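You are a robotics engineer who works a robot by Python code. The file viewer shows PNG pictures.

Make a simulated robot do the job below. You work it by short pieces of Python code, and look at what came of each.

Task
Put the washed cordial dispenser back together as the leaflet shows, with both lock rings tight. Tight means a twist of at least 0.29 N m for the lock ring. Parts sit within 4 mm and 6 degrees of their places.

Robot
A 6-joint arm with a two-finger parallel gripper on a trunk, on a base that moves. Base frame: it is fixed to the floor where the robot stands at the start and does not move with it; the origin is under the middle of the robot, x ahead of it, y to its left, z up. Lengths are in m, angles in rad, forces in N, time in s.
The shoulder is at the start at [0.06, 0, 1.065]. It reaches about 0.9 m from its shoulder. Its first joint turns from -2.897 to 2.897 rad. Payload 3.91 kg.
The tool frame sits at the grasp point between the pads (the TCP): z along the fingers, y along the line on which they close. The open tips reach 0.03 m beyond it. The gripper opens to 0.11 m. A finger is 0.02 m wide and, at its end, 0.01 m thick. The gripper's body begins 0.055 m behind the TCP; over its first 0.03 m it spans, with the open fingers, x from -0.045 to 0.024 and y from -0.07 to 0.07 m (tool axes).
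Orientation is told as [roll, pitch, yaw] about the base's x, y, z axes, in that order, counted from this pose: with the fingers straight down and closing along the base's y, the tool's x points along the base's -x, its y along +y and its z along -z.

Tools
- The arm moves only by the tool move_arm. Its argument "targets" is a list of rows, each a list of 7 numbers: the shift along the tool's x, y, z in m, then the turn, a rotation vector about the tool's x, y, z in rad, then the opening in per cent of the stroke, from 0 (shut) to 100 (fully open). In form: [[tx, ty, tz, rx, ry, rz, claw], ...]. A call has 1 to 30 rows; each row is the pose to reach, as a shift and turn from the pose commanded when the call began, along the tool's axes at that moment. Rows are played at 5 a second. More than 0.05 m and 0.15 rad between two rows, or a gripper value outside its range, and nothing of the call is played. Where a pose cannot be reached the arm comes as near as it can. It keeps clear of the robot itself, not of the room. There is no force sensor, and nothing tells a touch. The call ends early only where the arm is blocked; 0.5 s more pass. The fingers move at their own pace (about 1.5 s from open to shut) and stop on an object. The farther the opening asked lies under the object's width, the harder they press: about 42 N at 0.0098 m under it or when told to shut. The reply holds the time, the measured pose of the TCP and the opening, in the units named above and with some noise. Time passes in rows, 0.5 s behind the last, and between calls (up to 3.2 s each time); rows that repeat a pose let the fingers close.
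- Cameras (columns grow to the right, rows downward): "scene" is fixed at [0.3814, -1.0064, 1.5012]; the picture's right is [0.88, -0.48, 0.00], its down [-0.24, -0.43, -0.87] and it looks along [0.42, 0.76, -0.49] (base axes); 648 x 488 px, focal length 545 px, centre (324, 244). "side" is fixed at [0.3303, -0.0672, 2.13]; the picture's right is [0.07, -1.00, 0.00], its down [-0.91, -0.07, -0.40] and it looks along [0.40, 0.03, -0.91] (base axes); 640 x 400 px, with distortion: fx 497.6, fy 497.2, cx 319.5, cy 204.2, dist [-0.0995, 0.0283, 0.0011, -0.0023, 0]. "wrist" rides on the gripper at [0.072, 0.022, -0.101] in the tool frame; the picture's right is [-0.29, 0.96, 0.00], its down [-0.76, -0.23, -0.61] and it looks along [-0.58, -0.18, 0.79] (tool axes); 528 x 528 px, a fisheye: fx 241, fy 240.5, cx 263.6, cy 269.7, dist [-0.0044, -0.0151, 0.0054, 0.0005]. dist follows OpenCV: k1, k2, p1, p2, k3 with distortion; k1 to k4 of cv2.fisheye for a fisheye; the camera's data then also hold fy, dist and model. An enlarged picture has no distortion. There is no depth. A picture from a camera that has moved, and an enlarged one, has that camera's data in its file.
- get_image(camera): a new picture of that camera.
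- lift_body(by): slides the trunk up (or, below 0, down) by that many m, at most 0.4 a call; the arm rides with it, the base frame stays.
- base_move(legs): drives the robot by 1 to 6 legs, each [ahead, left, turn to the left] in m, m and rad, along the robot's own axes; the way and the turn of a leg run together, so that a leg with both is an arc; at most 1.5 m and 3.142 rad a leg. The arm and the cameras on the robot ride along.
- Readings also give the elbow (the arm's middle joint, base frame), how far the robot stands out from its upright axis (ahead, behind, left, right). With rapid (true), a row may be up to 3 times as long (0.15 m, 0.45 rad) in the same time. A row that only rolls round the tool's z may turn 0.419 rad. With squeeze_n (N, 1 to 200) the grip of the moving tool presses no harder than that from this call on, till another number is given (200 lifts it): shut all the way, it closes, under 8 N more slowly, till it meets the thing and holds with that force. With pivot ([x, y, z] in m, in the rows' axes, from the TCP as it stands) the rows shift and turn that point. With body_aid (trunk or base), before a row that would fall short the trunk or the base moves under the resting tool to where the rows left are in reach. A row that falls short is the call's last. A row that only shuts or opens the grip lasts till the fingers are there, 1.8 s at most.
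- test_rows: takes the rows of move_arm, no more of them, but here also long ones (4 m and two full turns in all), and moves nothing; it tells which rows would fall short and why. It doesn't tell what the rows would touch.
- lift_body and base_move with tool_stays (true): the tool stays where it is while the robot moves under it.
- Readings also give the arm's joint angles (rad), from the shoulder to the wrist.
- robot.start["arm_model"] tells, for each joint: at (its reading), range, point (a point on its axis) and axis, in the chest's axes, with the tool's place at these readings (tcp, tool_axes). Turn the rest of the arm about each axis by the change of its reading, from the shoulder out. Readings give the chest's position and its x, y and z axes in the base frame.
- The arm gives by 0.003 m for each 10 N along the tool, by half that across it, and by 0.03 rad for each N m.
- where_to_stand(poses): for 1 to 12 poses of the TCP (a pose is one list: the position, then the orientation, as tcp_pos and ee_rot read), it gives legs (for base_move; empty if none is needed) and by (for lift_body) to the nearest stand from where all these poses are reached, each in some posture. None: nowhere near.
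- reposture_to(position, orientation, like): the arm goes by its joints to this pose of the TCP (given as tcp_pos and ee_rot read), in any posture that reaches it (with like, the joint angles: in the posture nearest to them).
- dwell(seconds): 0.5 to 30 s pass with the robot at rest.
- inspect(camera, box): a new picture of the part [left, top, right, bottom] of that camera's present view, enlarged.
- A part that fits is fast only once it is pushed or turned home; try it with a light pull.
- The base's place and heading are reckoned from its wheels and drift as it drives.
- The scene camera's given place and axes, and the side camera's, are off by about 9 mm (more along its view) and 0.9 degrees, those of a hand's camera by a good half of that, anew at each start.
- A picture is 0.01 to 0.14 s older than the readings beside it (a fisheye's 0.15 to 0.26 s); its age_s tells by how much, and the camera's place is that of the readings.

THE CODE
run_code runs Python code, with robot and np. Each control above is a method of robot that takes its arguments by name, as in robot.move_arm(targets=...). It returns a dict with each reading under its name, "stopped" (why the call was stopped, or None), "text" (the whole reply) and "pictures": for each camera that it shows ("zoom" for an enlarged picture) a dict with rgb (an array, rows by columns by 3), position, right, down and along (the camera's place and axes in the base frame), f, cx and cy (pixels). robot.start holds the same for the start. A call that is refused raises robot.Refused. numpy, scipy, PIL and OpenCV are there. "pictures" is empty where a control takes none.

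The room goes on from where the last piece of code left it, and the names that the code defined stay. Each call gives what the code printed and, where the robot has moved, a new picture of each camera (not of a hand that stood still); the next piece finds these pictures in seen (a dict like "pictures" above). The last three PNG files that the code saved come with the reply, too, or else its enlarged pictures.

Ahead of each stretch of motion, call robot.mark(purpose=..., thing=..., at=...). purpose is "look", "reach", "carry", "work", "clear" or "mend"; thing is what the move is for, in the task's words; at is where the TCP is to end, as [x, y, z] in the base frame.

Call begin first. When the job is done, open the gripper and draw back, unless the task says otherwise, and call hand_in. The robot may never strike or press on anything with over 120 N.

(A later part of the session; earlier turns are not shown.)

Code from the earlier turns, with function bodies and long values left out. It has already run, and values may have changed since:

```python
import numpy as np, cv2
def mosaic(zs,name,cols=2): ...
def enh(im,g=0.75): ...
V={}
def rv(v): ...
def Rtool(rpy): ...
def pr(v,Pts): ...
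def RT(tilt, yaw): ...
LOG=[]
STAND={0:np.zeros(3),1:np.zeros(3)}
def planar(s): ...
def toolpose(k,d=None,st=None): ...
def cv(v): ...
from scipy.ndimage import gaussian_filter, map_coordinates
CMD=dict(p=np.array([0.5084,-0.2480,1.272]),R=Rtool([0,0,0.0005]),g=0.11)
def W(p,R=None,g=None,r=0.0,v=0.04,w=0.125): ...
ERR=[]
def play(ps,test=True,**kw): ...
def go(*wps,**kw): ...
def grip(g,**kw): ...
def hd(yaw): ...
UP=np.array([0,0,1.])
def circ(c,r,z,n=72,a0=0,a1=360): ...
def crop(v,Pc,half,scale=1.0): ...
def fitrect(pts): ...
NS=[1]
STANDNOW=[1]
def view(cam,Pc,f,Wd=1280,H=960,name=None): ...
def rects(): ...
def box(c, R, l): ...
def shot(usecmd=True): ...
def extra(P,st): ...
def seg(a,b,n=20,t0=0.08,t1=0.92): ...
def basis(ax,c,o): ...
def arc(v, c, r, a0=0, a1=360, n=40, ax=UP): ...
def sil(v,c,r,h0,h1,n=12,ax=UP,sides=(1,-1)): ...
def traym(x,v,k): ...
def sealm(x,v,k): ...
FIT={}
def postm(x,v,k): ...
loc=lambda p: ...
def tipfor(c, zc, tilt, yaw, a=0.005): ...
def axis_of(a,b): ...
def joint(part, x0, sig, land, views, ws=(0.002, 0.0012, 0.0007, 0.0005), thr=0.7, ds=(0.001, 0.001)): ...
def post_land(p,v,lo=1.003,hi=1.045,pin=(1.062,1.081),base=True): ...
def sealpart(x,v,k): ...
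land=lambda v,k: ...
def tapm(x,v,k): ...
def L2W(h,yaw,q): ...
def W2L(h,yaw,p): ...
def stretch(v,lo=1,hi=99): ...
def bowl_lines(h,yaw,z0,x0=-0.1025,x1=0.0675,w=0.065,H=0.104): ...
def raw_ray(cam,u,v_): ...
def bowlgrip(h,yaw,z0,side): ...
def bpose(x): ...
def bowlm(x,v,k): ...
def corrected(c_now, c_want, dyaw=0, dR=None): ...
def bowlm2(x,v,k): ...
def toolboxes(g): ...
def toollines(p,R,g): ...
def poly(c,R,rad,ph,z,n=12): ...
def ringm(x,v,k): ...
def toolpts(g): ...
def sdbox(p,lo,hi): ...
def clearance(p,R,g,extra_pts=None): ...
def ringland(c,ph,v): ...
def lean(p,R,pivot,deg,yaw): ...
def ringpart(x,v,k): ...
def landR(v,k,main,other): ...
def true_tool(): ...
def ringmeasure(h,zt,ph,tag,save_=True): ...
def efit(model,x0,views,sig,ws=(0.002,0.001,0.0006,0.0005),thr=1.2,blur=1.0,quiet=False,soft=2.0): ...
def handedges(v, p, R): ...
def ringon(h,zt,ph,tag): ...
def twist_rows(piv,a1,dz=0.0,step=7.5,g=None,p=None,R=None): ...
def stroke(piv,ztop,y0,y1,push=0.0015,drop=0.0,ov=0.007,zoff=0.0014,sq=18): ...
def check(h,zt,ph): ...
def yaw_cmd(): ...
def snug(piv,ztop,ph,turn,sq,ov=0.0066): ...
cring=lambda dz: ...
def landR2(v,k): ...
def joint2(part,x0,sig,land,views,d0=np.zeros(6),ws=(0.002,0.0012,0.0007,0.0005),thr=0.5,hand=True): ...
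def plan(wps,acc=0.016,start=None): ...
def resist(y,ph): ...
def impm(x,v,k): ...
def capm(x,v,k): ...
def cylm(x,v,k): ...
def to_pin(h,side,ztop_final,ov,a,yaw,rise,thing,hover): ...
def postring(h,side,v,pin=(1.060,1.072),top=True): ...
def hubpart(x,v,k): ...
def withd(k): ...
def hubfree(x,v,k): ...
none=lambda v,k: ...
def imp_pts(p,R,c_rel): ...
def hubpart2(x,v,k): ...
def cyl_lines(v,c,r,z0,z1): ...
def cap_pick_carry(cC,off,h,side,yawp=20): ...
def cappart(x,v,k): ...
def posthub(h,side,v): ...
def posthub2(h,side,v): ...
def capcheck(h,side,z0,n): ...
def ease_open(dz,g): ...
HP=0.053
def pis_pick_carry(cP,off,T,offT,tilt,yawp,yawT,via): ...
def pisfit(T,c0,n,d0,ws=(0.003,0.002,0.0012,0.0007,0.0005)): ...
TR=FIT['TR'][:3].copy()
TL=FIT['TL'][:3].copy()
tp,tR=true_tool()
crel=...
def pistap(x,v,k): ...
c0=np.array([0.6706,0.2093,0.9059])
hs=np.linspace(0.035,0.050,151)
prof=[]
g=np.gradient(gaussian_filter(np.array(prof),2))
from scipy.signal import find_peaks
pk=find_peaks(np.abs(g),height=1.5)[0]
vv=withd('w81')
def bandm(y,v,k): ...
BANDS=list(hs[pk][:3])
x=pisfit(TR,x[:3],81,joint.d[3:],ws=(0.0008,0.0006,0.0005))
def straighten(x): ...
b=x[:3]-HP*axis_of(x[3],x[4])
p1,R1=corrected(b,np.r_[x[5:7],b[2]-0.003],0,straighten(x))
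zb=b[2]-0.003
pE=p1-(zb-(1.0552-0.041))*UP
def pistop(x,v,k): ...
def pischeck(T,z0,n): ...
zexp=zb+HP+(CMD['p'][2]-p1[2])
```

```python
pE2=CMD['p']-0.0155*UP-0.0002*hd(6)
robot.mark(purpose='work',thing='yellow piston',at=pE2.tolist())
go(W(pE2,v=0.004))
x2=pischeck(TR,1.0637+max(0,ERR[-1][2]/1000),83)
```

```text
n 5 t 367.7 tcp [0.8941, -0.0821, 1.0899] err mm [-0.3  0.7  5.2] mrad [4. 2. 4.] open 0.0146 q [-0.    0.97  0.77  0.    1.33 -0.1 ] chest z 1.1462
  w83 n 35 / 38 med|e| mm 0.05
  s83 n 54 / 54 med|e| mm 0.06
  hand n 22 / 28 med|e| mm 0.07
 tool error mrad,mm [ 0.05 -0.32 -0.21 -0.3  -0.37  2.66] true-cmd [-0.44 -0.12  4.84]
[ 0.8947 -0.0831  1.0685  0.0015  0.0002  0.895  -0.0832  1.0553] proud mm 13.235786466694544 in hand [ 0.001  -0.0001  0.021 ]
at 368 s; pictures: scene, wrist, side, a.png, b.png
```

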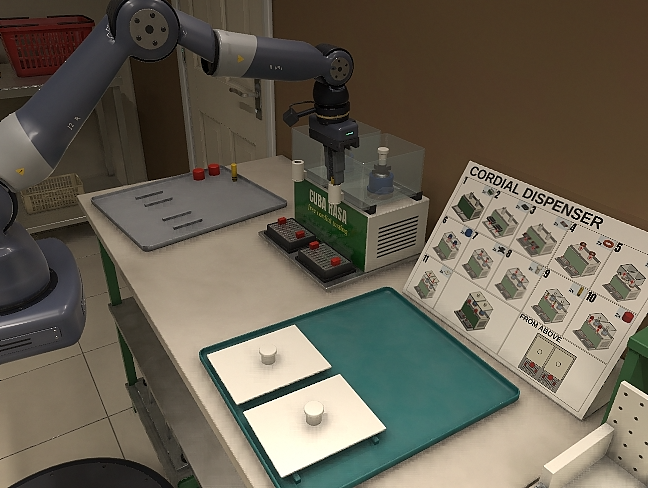

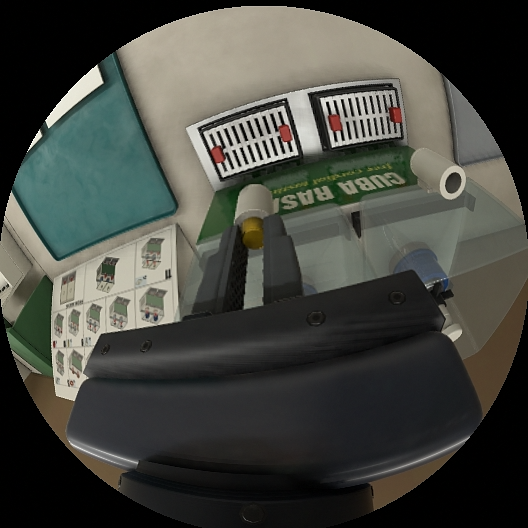

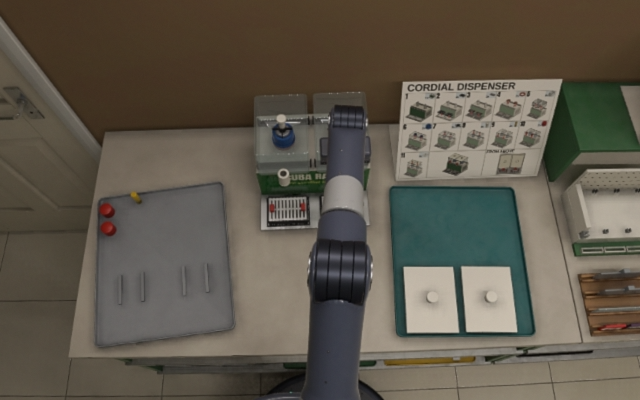

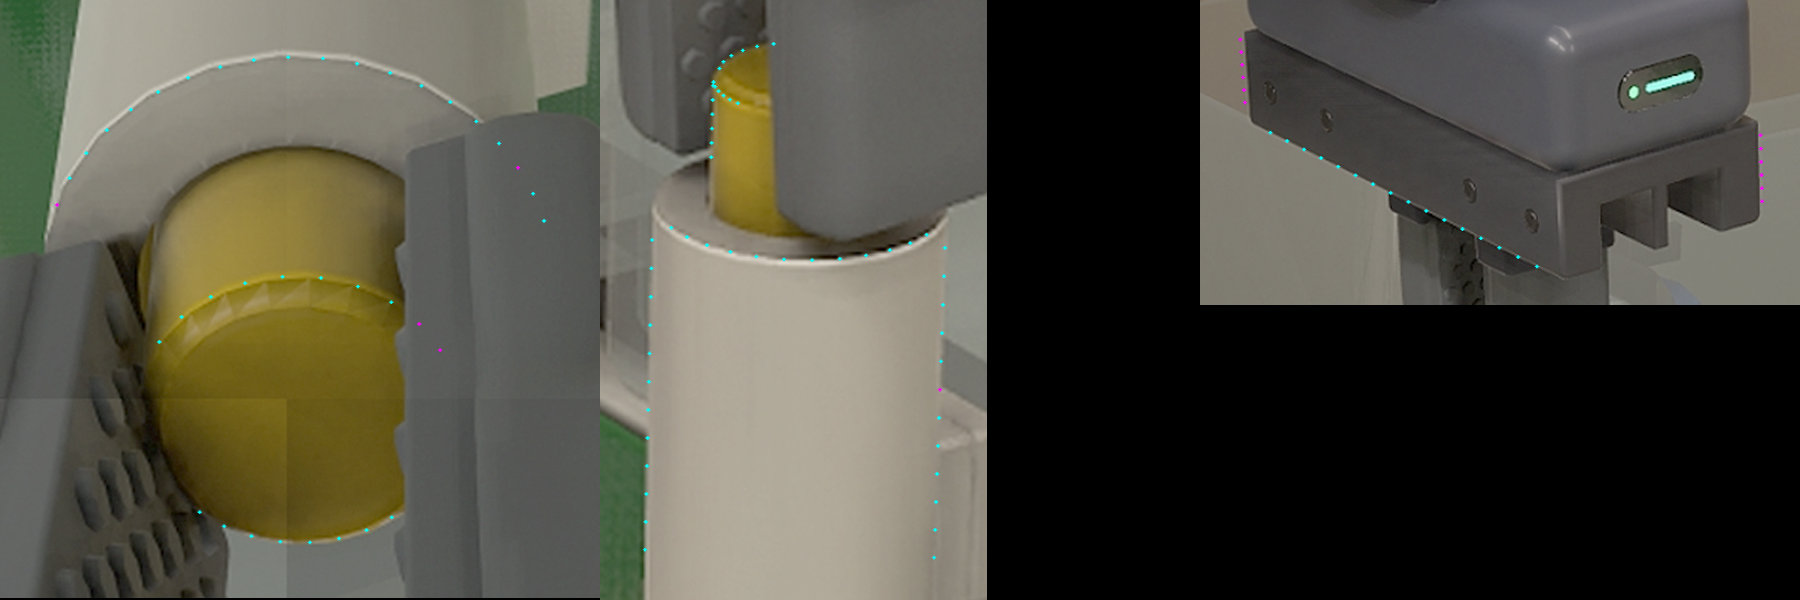

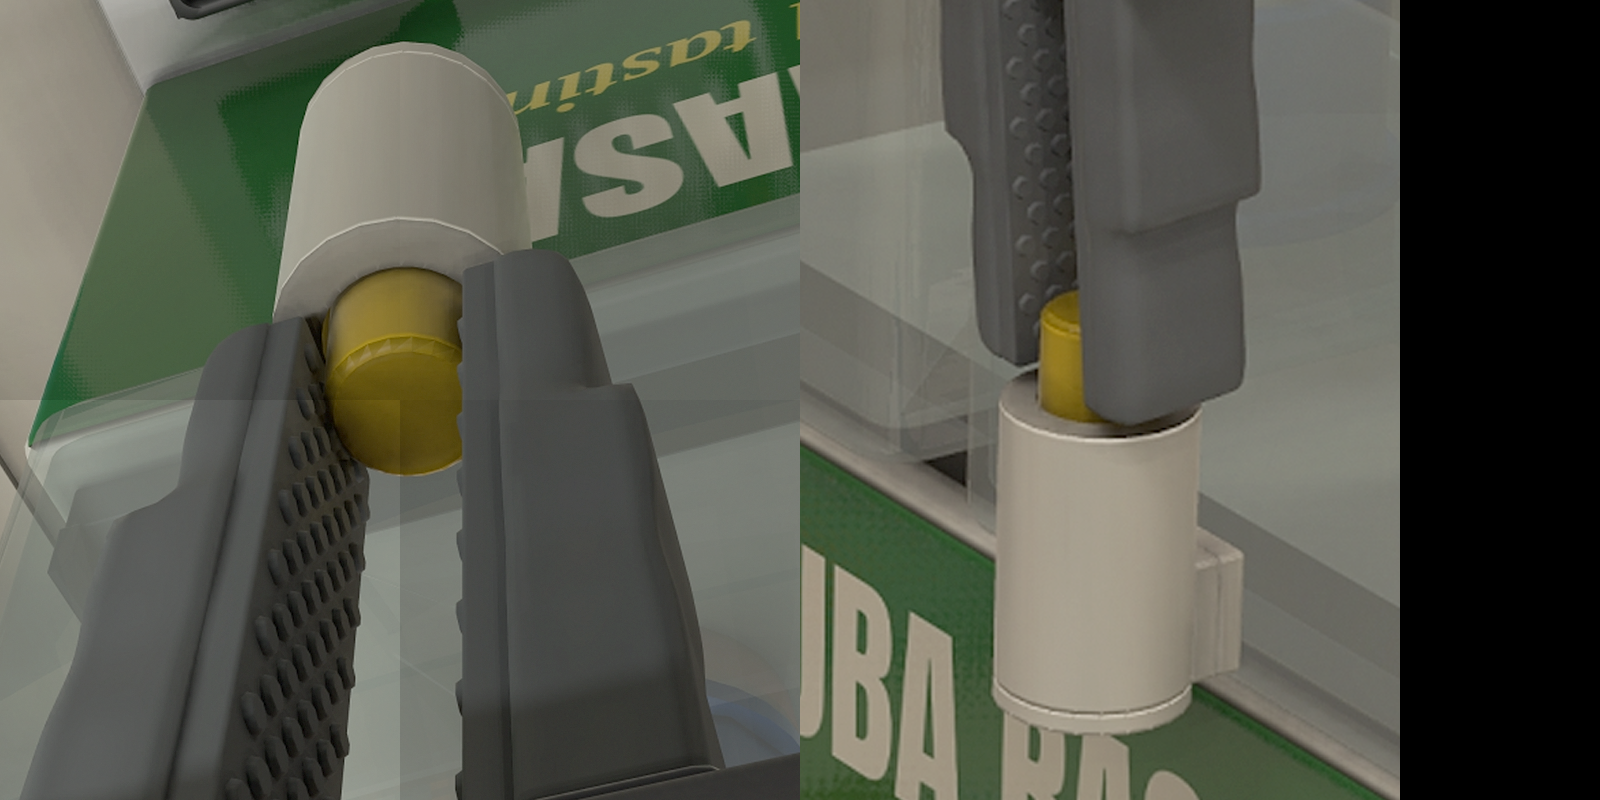

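```python
robot.mark(purpose='work',thing='yellow piston',at=(CMD['p']-0.003*UP).tolist())
go(W(CMD['p']-0.003*UP,v=0.002))
x2=pischeck(TR,1.0683,84)
```

```text
n 2 t 368.4 tcp [0.8938, -0.082, 1.0898] err mm [-0.6  0.8  8.1] mrad [ 2. -4.  4.] open 0.0146 q [-0.    0.96  0.77  0.    1.32 -0.1 ] chest z 1.1461
  w84 n 35 / 38 med|e| mm 0.07
  s84 n 53 / 54 med|e| mm 0.06
  hand n 22 / 28 med|e| mm 0.18
 tool error mrad,mm [ 0.24  0.67 -0.21 -0.03 -0.38  4.16] true-cmd [-0.32 -0.15  7.22]
[ 0.8945 -0.083   1.0684  0.0013  0.0004  0.895  -0.0833  1.0553] proud mm 13.137493297310954 in hand [0.0014 0.0001 0.0205]
at 368 s; pictures: scene, wrist, side, a.png, b.png
```

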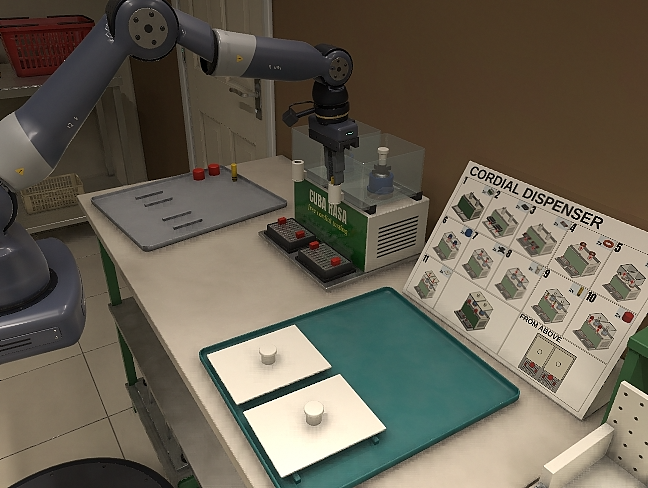

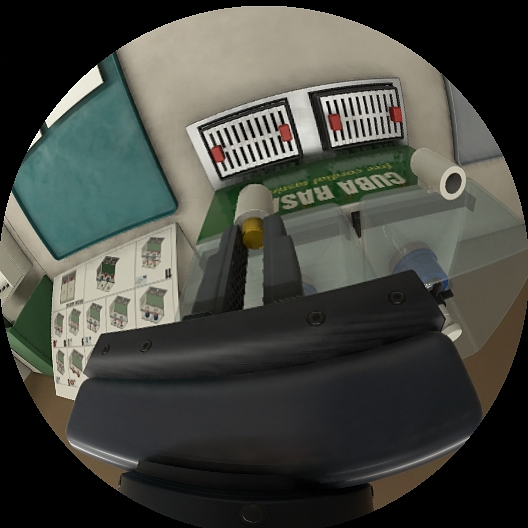

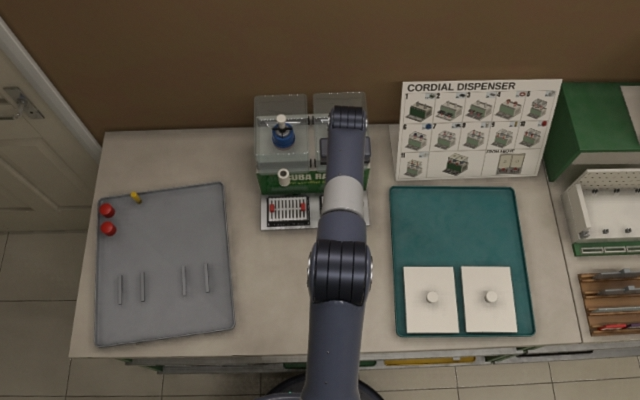

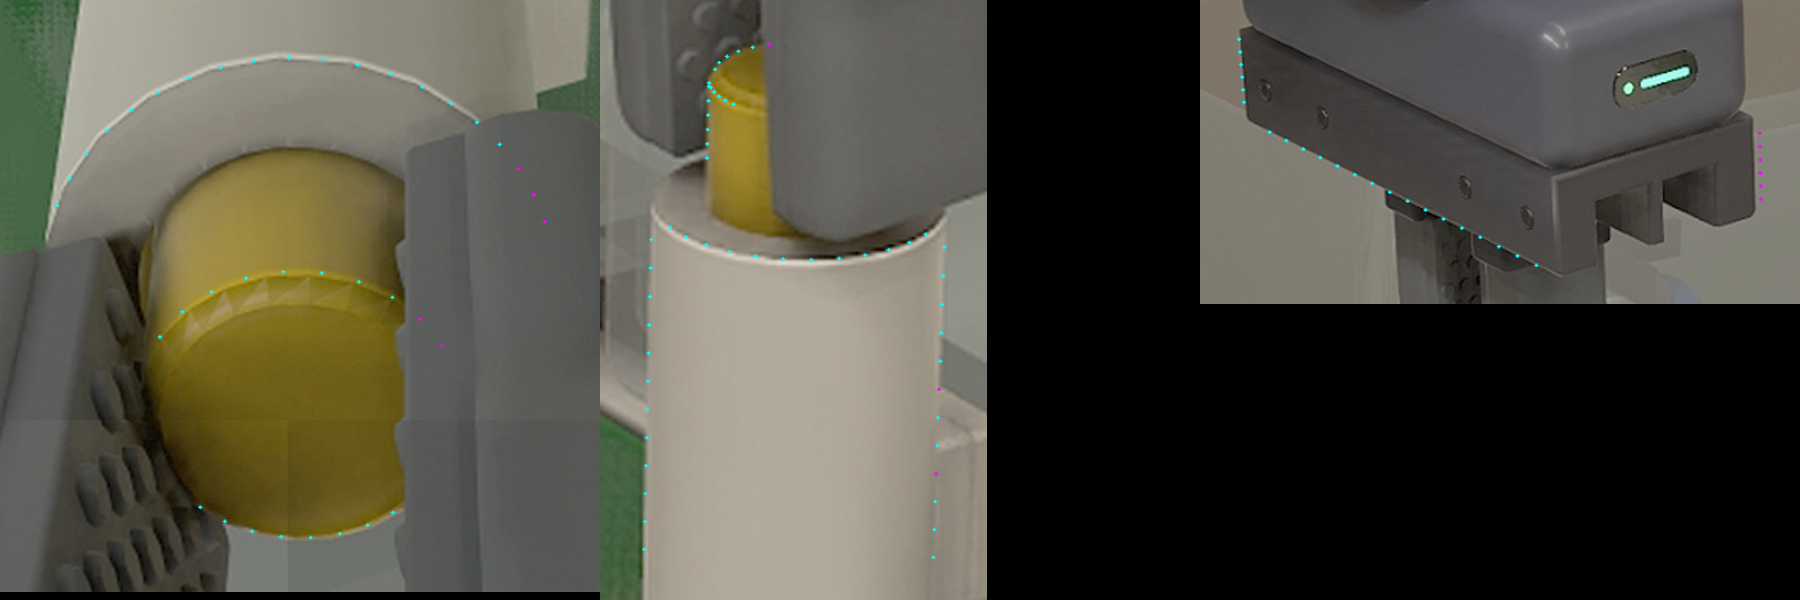

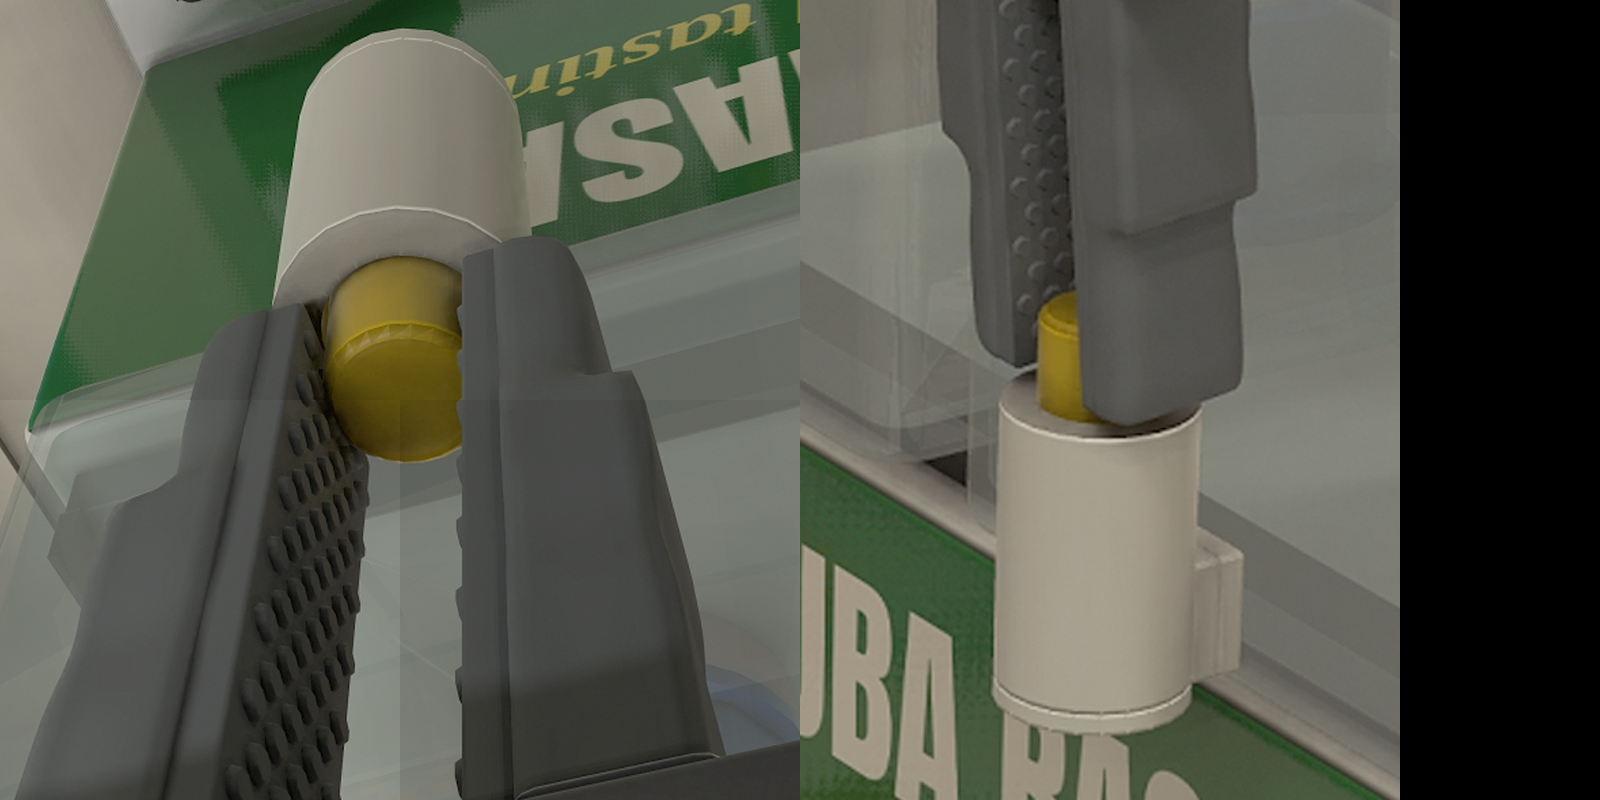

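```python
print(STAND,STANDNOW)
for L in LOG[-8:]: print(L['robot x, y, heading'],L['chest position'],np.round(L['chest axes'][0],4))
bm=[ (i,L['time_s']) for i,L in enumerate(LOG) if i>0 and np.linalg.norm(np.array(L['chest position'][:2])-LOG[i-1]['chest position'][:2])>0.01]; print(bm)
for i,_ in bm: print(LOG[i-1]['tcp_pos'],LOG[i-1]['chest position'],'->',LOG[i]['tcp_pos'],LOG[i]['chest position'],LOG[i]['text'][:200])
```

```text
{0: array([ 0.0007,  0.    , -0.0002]), 1: array([0., 0., 0.])} [1]
[0.2053, -0.0807, -0.003] [0.2078, -0.0833, 1.1456] [ 1.      0.0003 -0.0007]
[0.2054, -0.0807, -0.003] [0.2078, -0.0833, 1.1456] [ 1.      0.0003 -0.0007]
[0.2054, -0.0807, -0.003] [0.2078, -0.0833, 1.1456] [ 1.      0.0003 -0.0008]
[0.2053, -0.0807, -0.003] [0.208, -0.085, 1.1473] [ 1.      0.0003 -0.0013]
[0.2054, -0.0807, -0.003] [0.208, -0.0851, 1.1473] [ 1.      0.0003 -0.0013]
[0.2054, -0.0807, -0.003] [0.208, -0.085, 1.1473] [ 1.      0.0003 -0.0012]
[0.2053, -0.0807, -0.003] [0.208, -0.0859, 1.1462] [ 1.      0.0003 -0.0006]
[0.2054, -0.0807, -0.003] [0.2077, -0.086, 1.1461] [ 1.      0.0003 -0.0003]
[(1, 3.5)]
[0.3106, -0.1617, 1.2713] [0.0007, 0.0008, 1.1468] -> [0.5082, -0.2482, 1.2717] [0.1979, -0.086, 1.1477] time_s: 3.5
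tcp_pos: [0.5082, -0.2482, 1.2717]
ee_rot: [0.0, 0.0, 0.001]
opening: 0.1101
joint angles: [0.574, -0.021, 0.0, 1.602, 0.0, 1.56, -0.574]
elbow: [0.2249, -0.0661, 1.5116]
trunk travel left
at 368 s; pictures: none, as the robot has not moved
```

```python
pN=np.array([0.835,-0.03,1.14])
robot.mark(purpose='clear',thing='yellow piston',at=pN.tolist())
ease_open(0.0075,0.034)
p0=CMD['p'].copy()
ps=plan([W(p0+0.028*UP-0.002*hd(6),v=0.02,r=0.015),W(pN,RT(10,14))])
print(min(clearance(p,R,g) for p,R,g in ps), len(ps)); play(ps)
leg=0.27*hd(95.7)-0.015*hd(5.7); print(leg)
cF=np.array(FIT['pisF'][:3]); pG,RG=tipfor(cF,cF[2]-0.009+0.0015,10,24,0.001)
robot.mark(purpose='reach',thing='yellow piston',at=pG.tolist())
before=LOG[-1]
r=robot.base_move(legs=[[float(leg[0]),float(leg[1]),0.0]]); LOG.append({k:v for k,v in r.items() if k!='pictures'}); print(r['text'])
print(np.array(r['chest position'])-before['chest position'],np.array(r['tcp_pos'])-before['tcp_pos'])
```

```text
n 3 t 369.3 tcp [0.8944, -0.0817, 1.0893] err mm [-0.   1.1  0.1] mrad [-8.  0.  3.] open 0.0345 q [-0.01  0.96  0.77 -0.01  1.33 -0.1 ] chest z 1.1463
(0.0102, 0) 7
n 7 t 371.0 tcp [0.833, -0.0293, 1.1398] err mm [-2.   0.7 -0.2] mrad [-9. -2.  2.] open 0.0345 q [-0.09  0.7   1.09  0.02  1.18 -0.16] chest z 1.1464
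[-0.0417  0.2672  0.    ]
time_s: 373.2
tcp_pos: [0.7929, 0.2332, 1.1411]
ee_rot: [-0.006, -0.174, 0.243]
opening: 0.0345
joint angles: [-0.089, 0.7, 0.0, 1.087, 0.023, 1.18, -0.162]
elbow: [0.4375, 0.1959, 1.4454]
trunk travel left (down, up): [-0.587, 0.003]
robot x, y, heading: [0.1645, 0.1842, -0.004]
stands out: [0.664, 0.296, 0.296, 0.296]
chest position: [0.1678, 0.1793, 1.1459]
chest axes: [[1.0, -0.002, -0.001], [0.002, 1.0, -0.0007], [0.001, 0.0007, 1.0]]
[-0.0398  0.2639 -0.0005] [-0.0401  0.2625  0.0013]
at 373 s; pictures: scene, wrist, side
```

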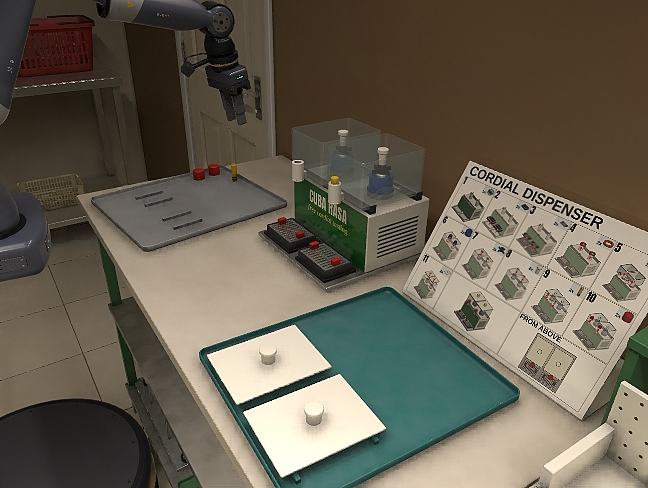

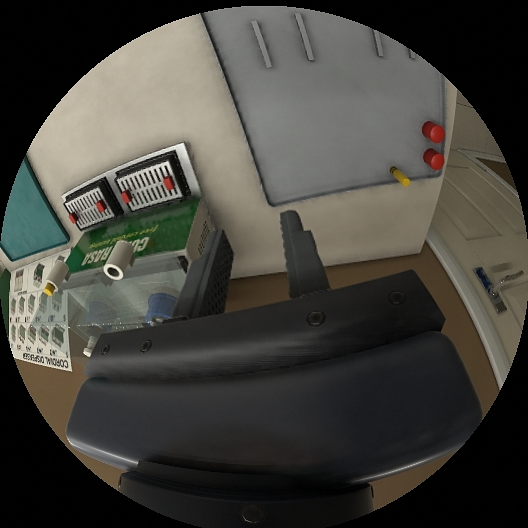

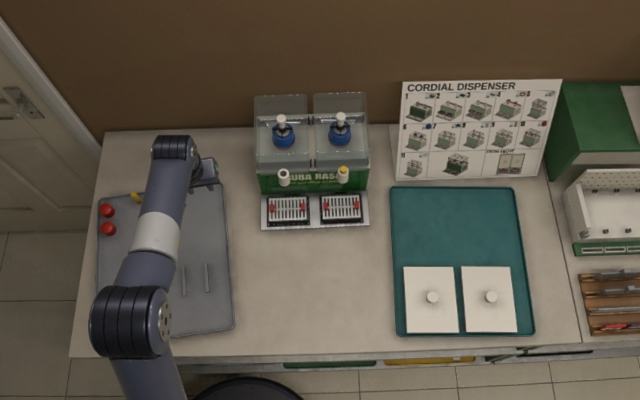

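```python
CMD['p']=np.array(r['tcp_pos']); CMD['R']=Rtool(r['ee_rot']); STAND[2]=np.zeros(3); STANDNOW[0]=2
shot()
lm={'TL':TL,'TR':TR,'pisF':np.array(FIT['pisF'][:3]),'redA':np.array(FIT['redA'][:3]),'redB':np.array(FIT['redB'][:3])}
for k,c in lm.items(): view('wrist',c-0.015*UP,1700 if k!='TR' else 1400,500,500,'w85'+k)
def land(v,k):
    k=k[3:]; c=lm[k]
    if k=='TL': return np.concatenate([arc(v,c,0.0134,110,250,16),arc(v,c,0.0084,0,360,24),sil(v,c,0.0134,-0.035,-0.004,10)])
    if k=='TR': return np.concatenate([sil(v,c,0.0134,-0.035,-0.004,10),arc(v,c,0.0134,-60,60,10),arc(v,c+0.0124*UP,0.0076,120,240,10)])
    if k=='pisF': return cylm(np.r_[c,0.0079,0.0523],v,k)[:-12]
    return cylm(np.array(FIT[k]),v,k)
print(FIT['redA'],FIT['redB'],FIT['pisF'])
tp,tR=toolpose(NS[0]); view('scene',tp+tR@[0,0,-0.06],3270*1.3,700,450,'hand')
def m(x,v,k):
    if k=='hand': return handedges(v,tp+x[3:6],rv(x[:3])@tR)
    return (land(v,k)-tp-x[3:6])@rv(x[:3])+tp
d=efit(m,np.zeros(6),['w85'+k for k in lm]+['hand'],[0.003,0.003,0.006,0.005,0.005,0.002],ws=(0.006,0.004,0.002,0.001,0.0006),thr=0.8); print(d*1000, (tp-CMD['p'])*1000)
mosaic(efit.ims,'a.png',3)
```

```text
[0.7676 0.5481 0.8802 0.0173 0.0278] [0.8204 0.5654 0.8802 0.0173 0.0277] [0.8597 0.4846 0.9061 0.0077 0.053 ]
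  w85TL n 60 / 60 med|e| mm 0.08
  w85TR n 35 / 40 med|e| mm 0.20
  w85pisF n 38 / 40 med|e| mm 0.31
  w85redA n 51 / 52 med|e| mm 0.14
  w85redB n 52 / 52 med|e| mm 0.07
  hand n 22 / 28 med|e| mm 0.09
[-2.9021  0.0959 -0.3977 -1.2579  2.2665 -1.314 ] [-0.0471  0.1466 -0.1575]
at 373 s; pictures: a.png
```

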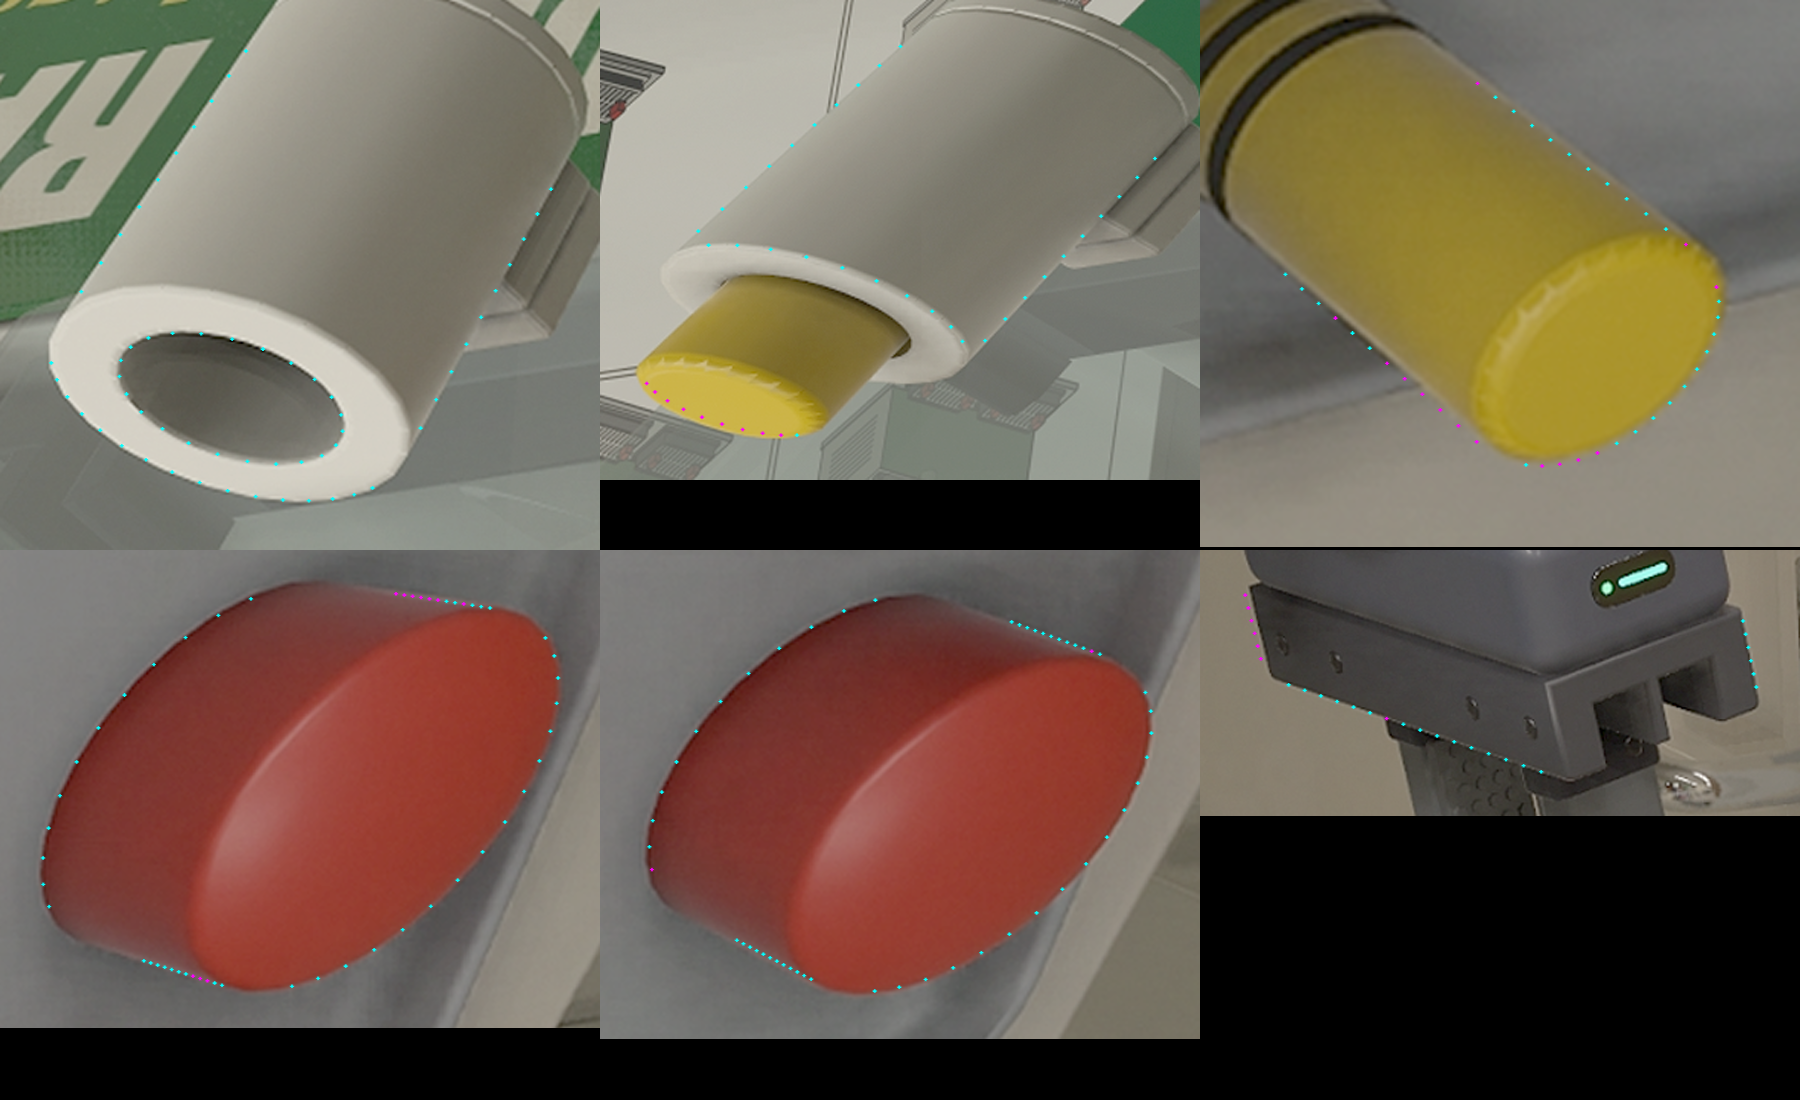

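```python
STAND[2]=np.array([-0.001,0.002,0.]); OF2=np.array([-0.0013,0.0023,-0.0013])
pG,RG=tipfor(cF,cF[2]-0.009,10,24,0.001); pG=pG-OF2
ps=plan([W(pG+0.10*UP-0.01*hd(45),RG,r=0.07),W(pG+0.024*UP,RG,v=0.02)]); print(len(ps)); play(ps)
shot()
view('wrist',cF-0.02*UP,1500,800,800,'w86'); view('scene',cF-0.015*UP,3270*3,700,800,'s86')
f0=np.array(FIT['pisF']); f0[3]=0.0079; f0[4]=0.0523
x=joint2(cylm,f0,[0.002]*3+[0.0001]*2,none,['w86','s86'],d0=np.r_[0,0,0,0,0,-0.0013]); print(x,(x-f0)*1000); mosaic(efit.ims,'a.png',3)
mosaic([enh(V['w86']['rgb'],0.6),enh(V['s86']['rgb'],0.6)],'b.png')
```

```text
14
n 14 t 376.1 tcp [0.8555, 0.4807, 0.9515] err mm [-1.7  0.1 -2.2] mrad [-3.  8.  2.] open 0.0345 q [-0.45  1.32  0.5  -0.    1.15  0.03] chest z 1.1466
  w86 n 44 / 52 med|e| mm 0.07
  s86 n 52 / 52 med|e| mm 0.13
  hand n 22 / 28 med|e| mm 0.09
 tool error mrad,mm [ 0.16  0.58 -0.1  -0.02  0.35 -1.98] true-cmd [-1.29  2.53 -2.73]
[0.8595 0.4835 0.9064 0.0078 0.0523] [-0.213  -1.1739  0.2773 -0.0572  0.0269]
at 376 s; pictures: scene, wrist, side, a.png, b.png
```

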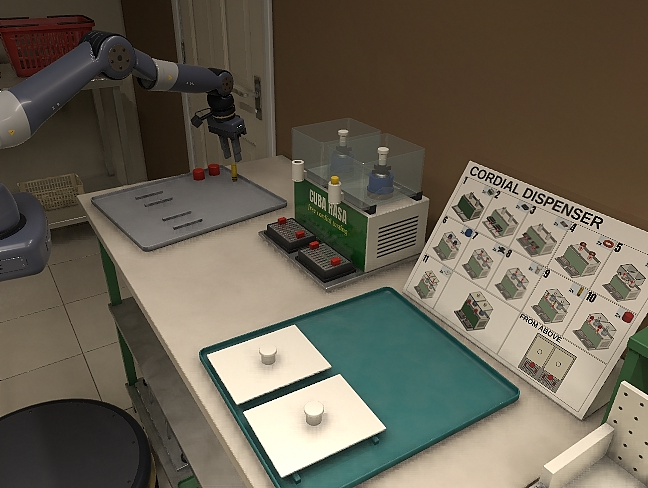

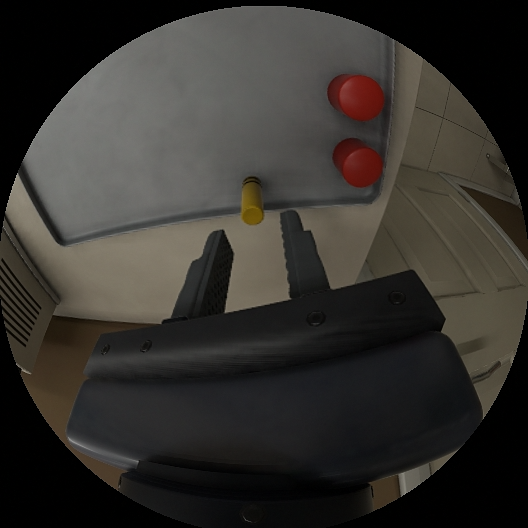

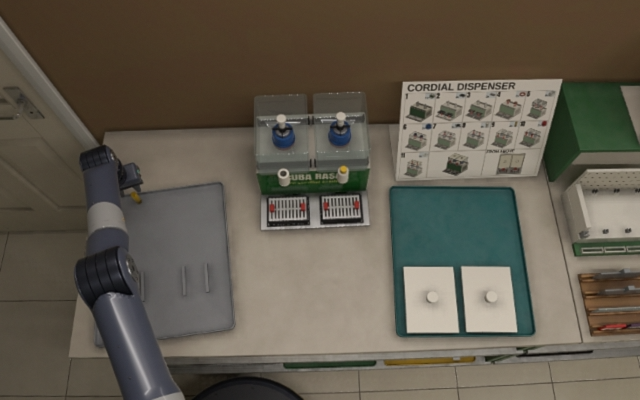

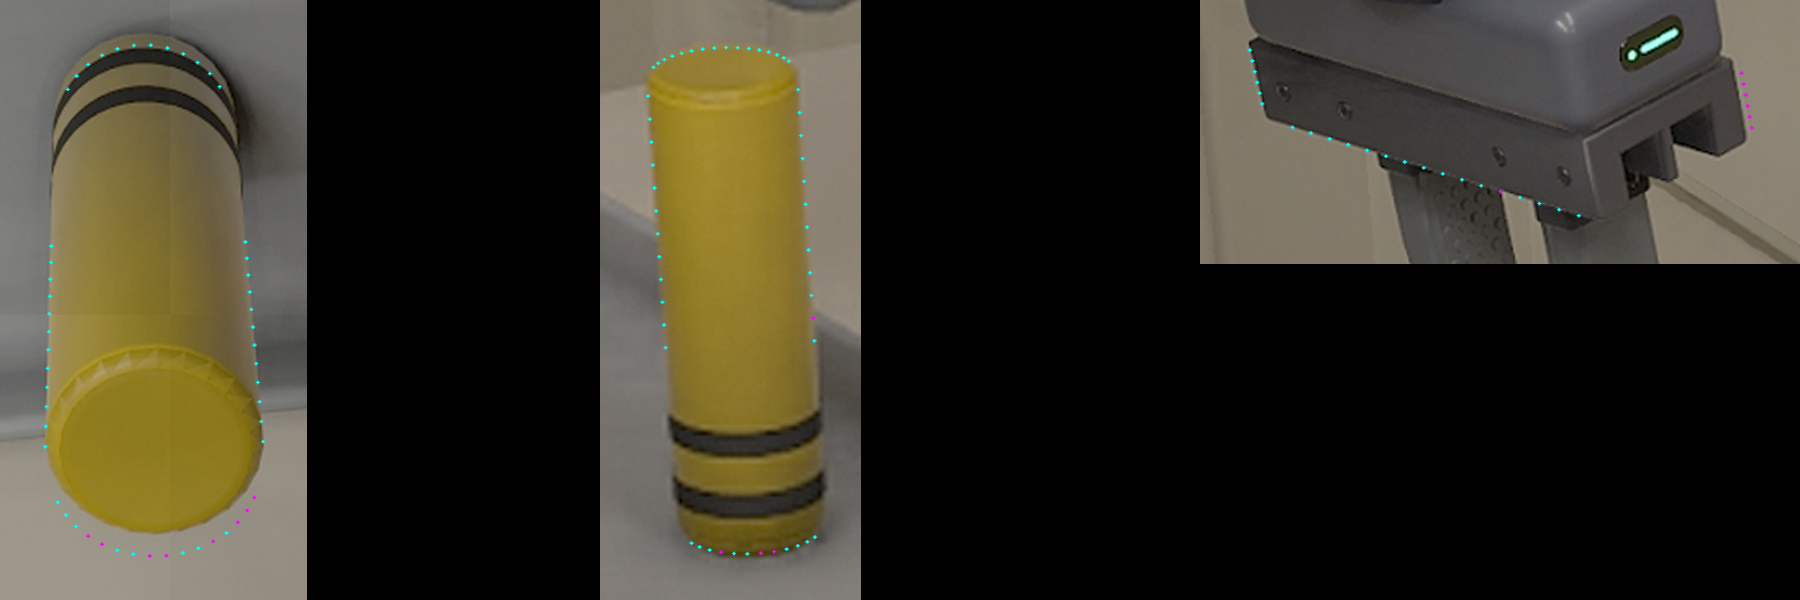

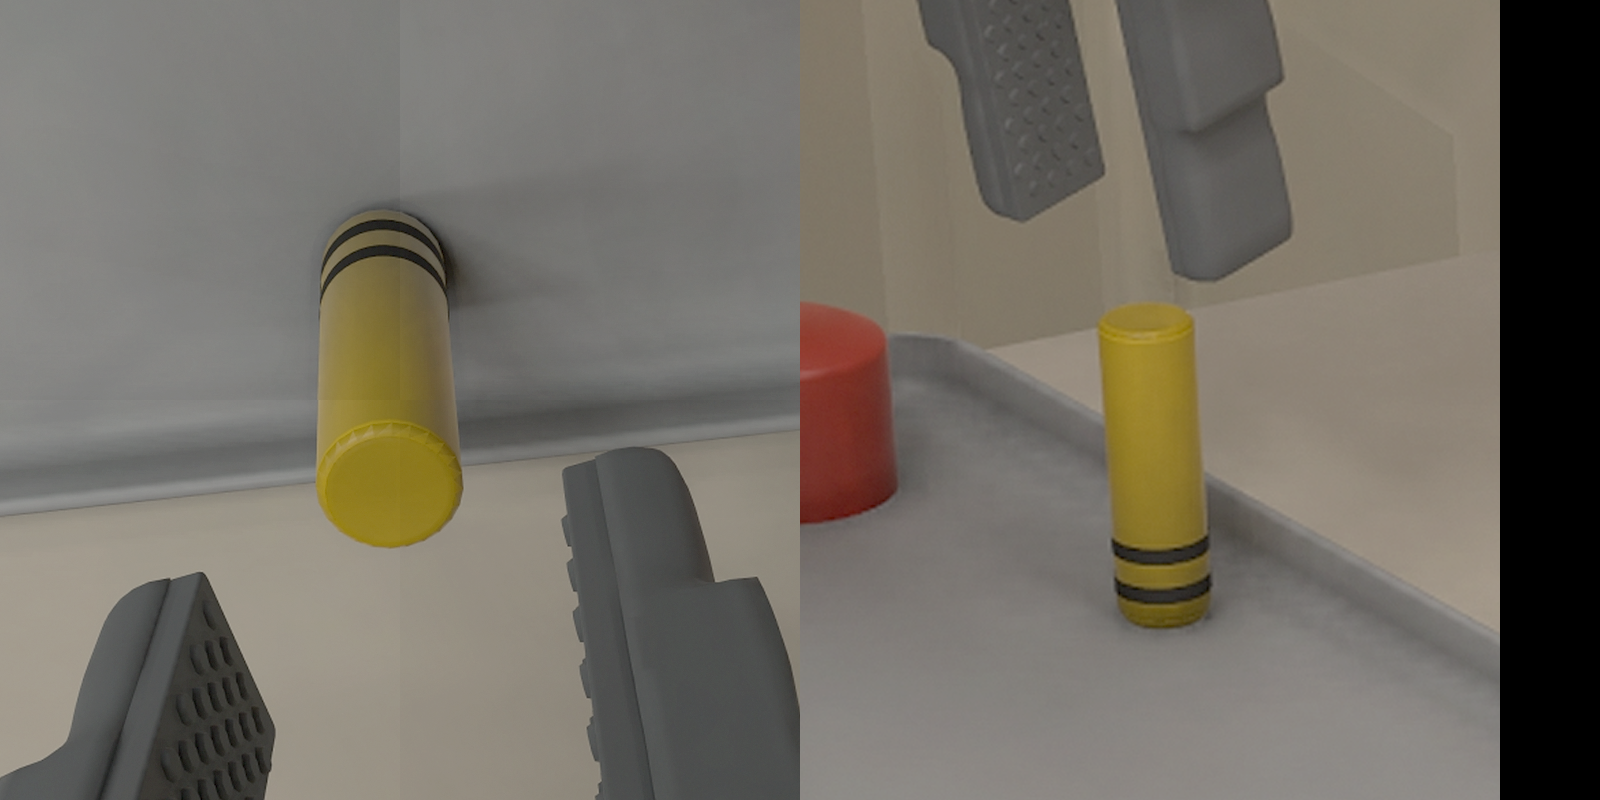

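```python
view('wrist',lm['redA']-0.012*UP,1200,600,600,'w86A'); view('wrist',lm['redB']-0.012*UP,1200,600,600,'w86B')
view('scene',(lm['redA']+lm['redB'])/2-0.012*UP,3270*3,800,500,'s86R')
def pisfree(c,v):
    r=0.0079; bands=[arc(v,c-h*UP,r,-55,55,8) for h in BANDS]
    return np.concatenate([sil(v,c,r,-0.036,-0.003,12),arc(v,c-0.0008*UP,r-0.0003,120,240,16)]+bands)
def redfree(c,v,r=0.0173,h=0.0277):
    return np.concatenate([sil(v,c,r,-h+0.002,-0.005,8),arc(v,c-h*UP,r-0.0001,-70,70,16),arc(v,c-0.0015*UP,r-0.0005,120,240,12)])
def part(x,v,k):
    if k in('w86','s86'): return pisfree(x[:3],v)
    if k=='w86A': return redfree(x[3:6],v)
    if k=='w86B': return redfree(x[6:9],v)
    return np.concatenate([redfree(x[3:6],v)[:32],redfree(x[6:9],v)[:32]])
x0=np.r_[cF,lm['redA'],lm['redB']]
x=joint2(part,x0,[0.001,0.001,0.0004]*3,none,['w86','s86','w86A','w86B','s86R'],d0=np.r_[0,0,0,0.0008,0.0005,-0.0005],ws=(0.002,0.0012,0.0007,0.0005)); print(x,(x-x0)*1000); mosaic(efit.ims,'a.png',3)
```

```text
w86 n 64 / 64 med|e| mm 0.06
  s86 n 64 / 64 med|e| mm 0.09
  w86A n 39 / 44 med|e| mm 0.07
  w86B n 38 / 44 med|e| mm 0.12
  s86R n 64 / 64 med|e| mm 0.09
  hand n 14 / 28 med|e| mm 0.24
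 tool error mrad,mm [ 0.36  0.28  0.31 -0.41  1.41  1.57] true-cmd [-1.68  3.59  0.83]
[0.8598 0.4846 0.9059 0.7678 0.5478 0.8803 0.8207 0.5652 0.8803] [ 0.1031 -0.0278 -0.1626  0.1893 -0.3054  0.0727  0.308  -0.2065  0.0486]
at 376 s; pictures: a.png
```

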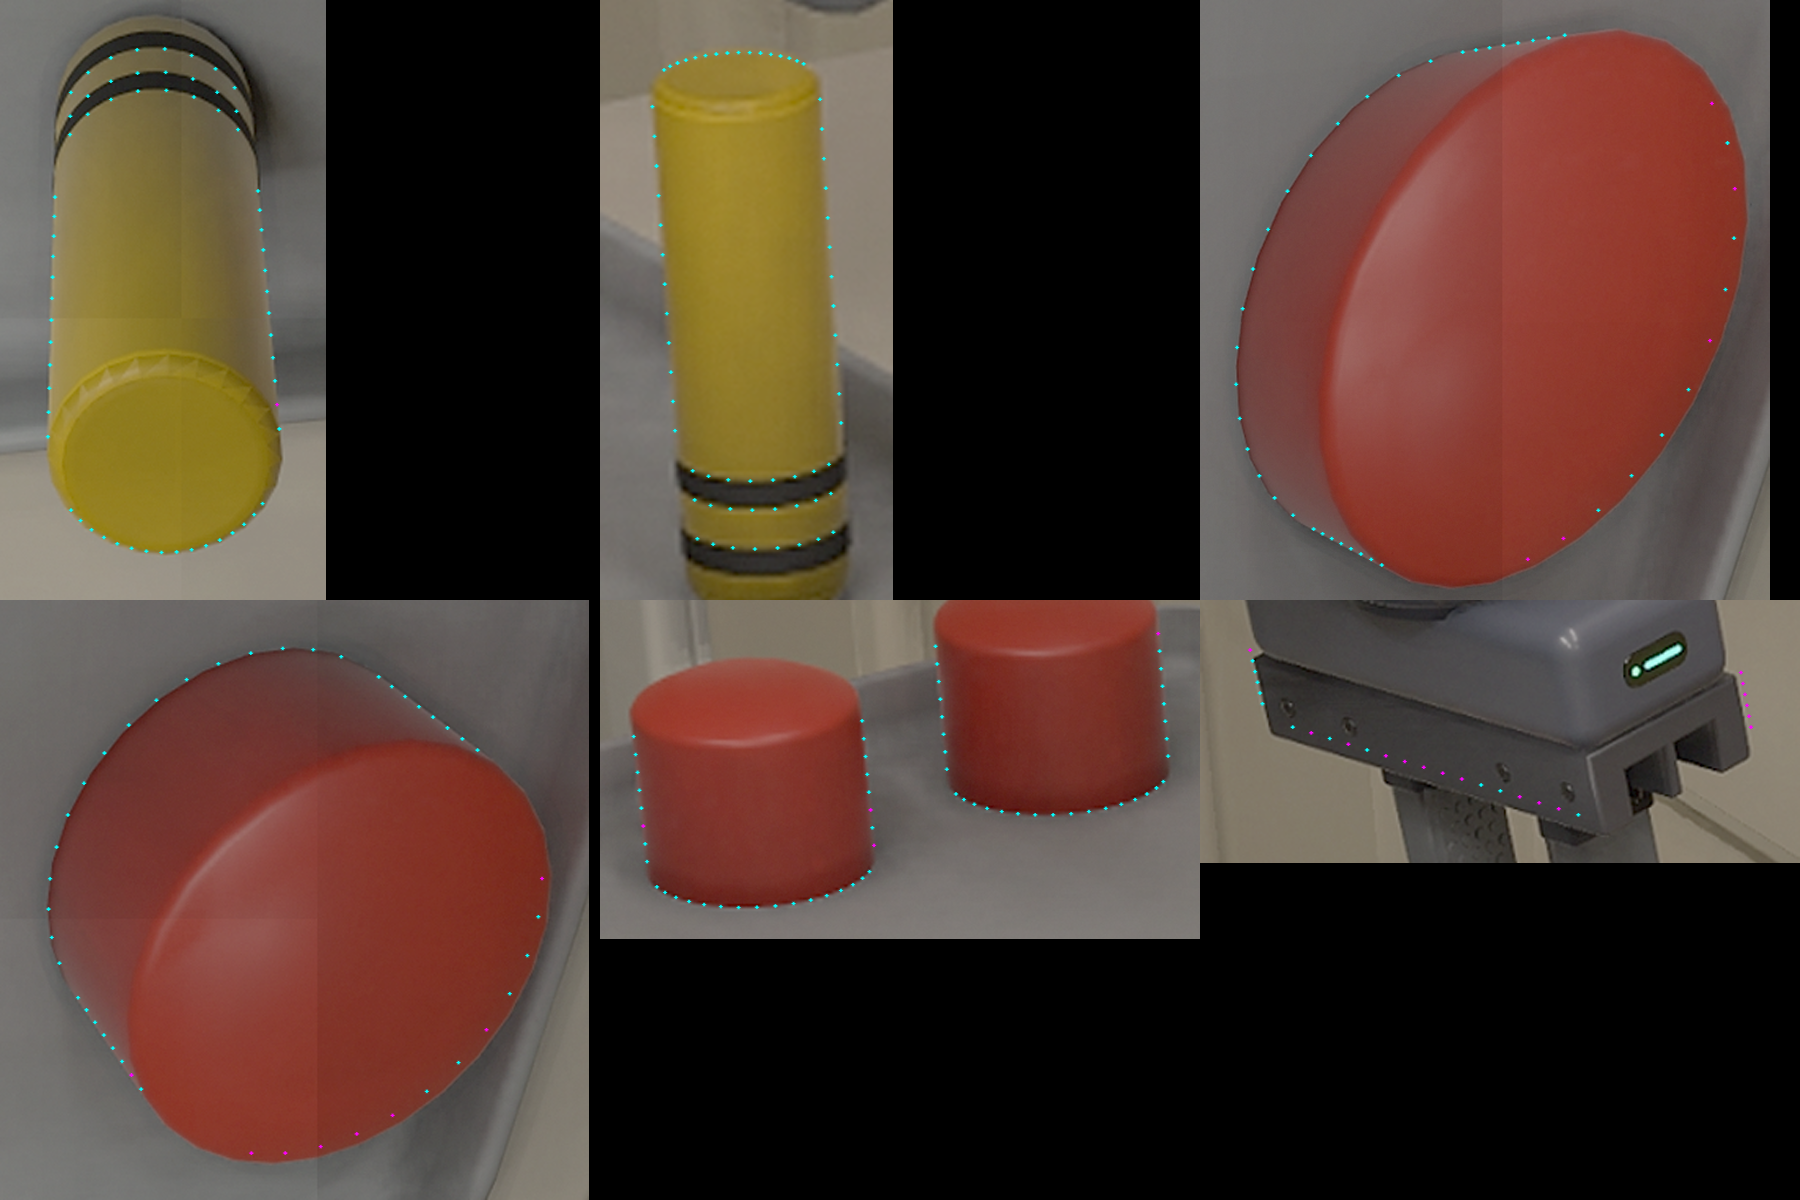

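```python
shot(); 
w=robot.get_image(camera='wrist'); print({k:v for k,v in w['pictures']['wrist'].items() if k!='rgb'})
old=V['w86']['rgb'].copy()
view('wrist',cF-0.02*UP,1500,800,800,'w86'); view('scene',cF-0.015*UP,3270*3,700,800,'s86')
view('wrist',lm['redA']-0.012*UP,1200,600,600,'w86A'); view('wrist',lm['redB']-0.012*UP,1200,600,600,'w86B')
x=joint2(part,x0,[0.001,0.001,0.0004]*3,none,['w86','s86','w86A','w86B','s86R'],d0=np.r_[0,0,0,0.0,0.0005,-0.001],ws=(0.003,0.002,0.0012,0.0007,0.0005)); print(x,(x-x0)*1000); mosaic(efit.ims,'a.png',3)
mosaic([enh(old,0.6),enh(V['w86']['rgb'],0.6)],'b.png')
```

```text
{'position': array([0.7683, 0.4654, 1.0408]), 'right': array([-0.1324,  0.99  ,  0.0488]), 'down': array([0.6849, 0.0558, 0.7265]), 'along': array([ 0.7166,  0.1296, -0.6854]), 'f': 241.0, 'cx': 263.6, 'cy': 269.7, 'fy': 240.5, 'dist': array([-0.0044, -0.0151,  0.0054,  0.0005]), 'model': 'fisheye', 'age_s': 0.233}
  w86 n 64 / 64 med|e| mm 0.05
  s86 n 64 / 64 med|e| mm 0.09
  w86A n 38 / 44 med|e| mm 0.05
  w86B n 39 / 44 med|e| mm 0.12
  s86R n 64 / 64 med|e| mm 0.11
  hand n 14 / 28 med|e| mm 0.34
 tool error mrad,mm [ 0.25  0.32  0.41 -0.33  1.43  1.41] true-cmd [-1.6   3.6   0.67]
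[0.8598 0.4846 0.9059 0.7679 0.5478 0.8803 0.8208 0.5652 0.8803] [ 0.0848 -0.0273 -0.1664  0.2464 -0.3216  0.0902  0.3139 -0.2433  0.0636]
at 376 s; pictures: a.png, b.png
```

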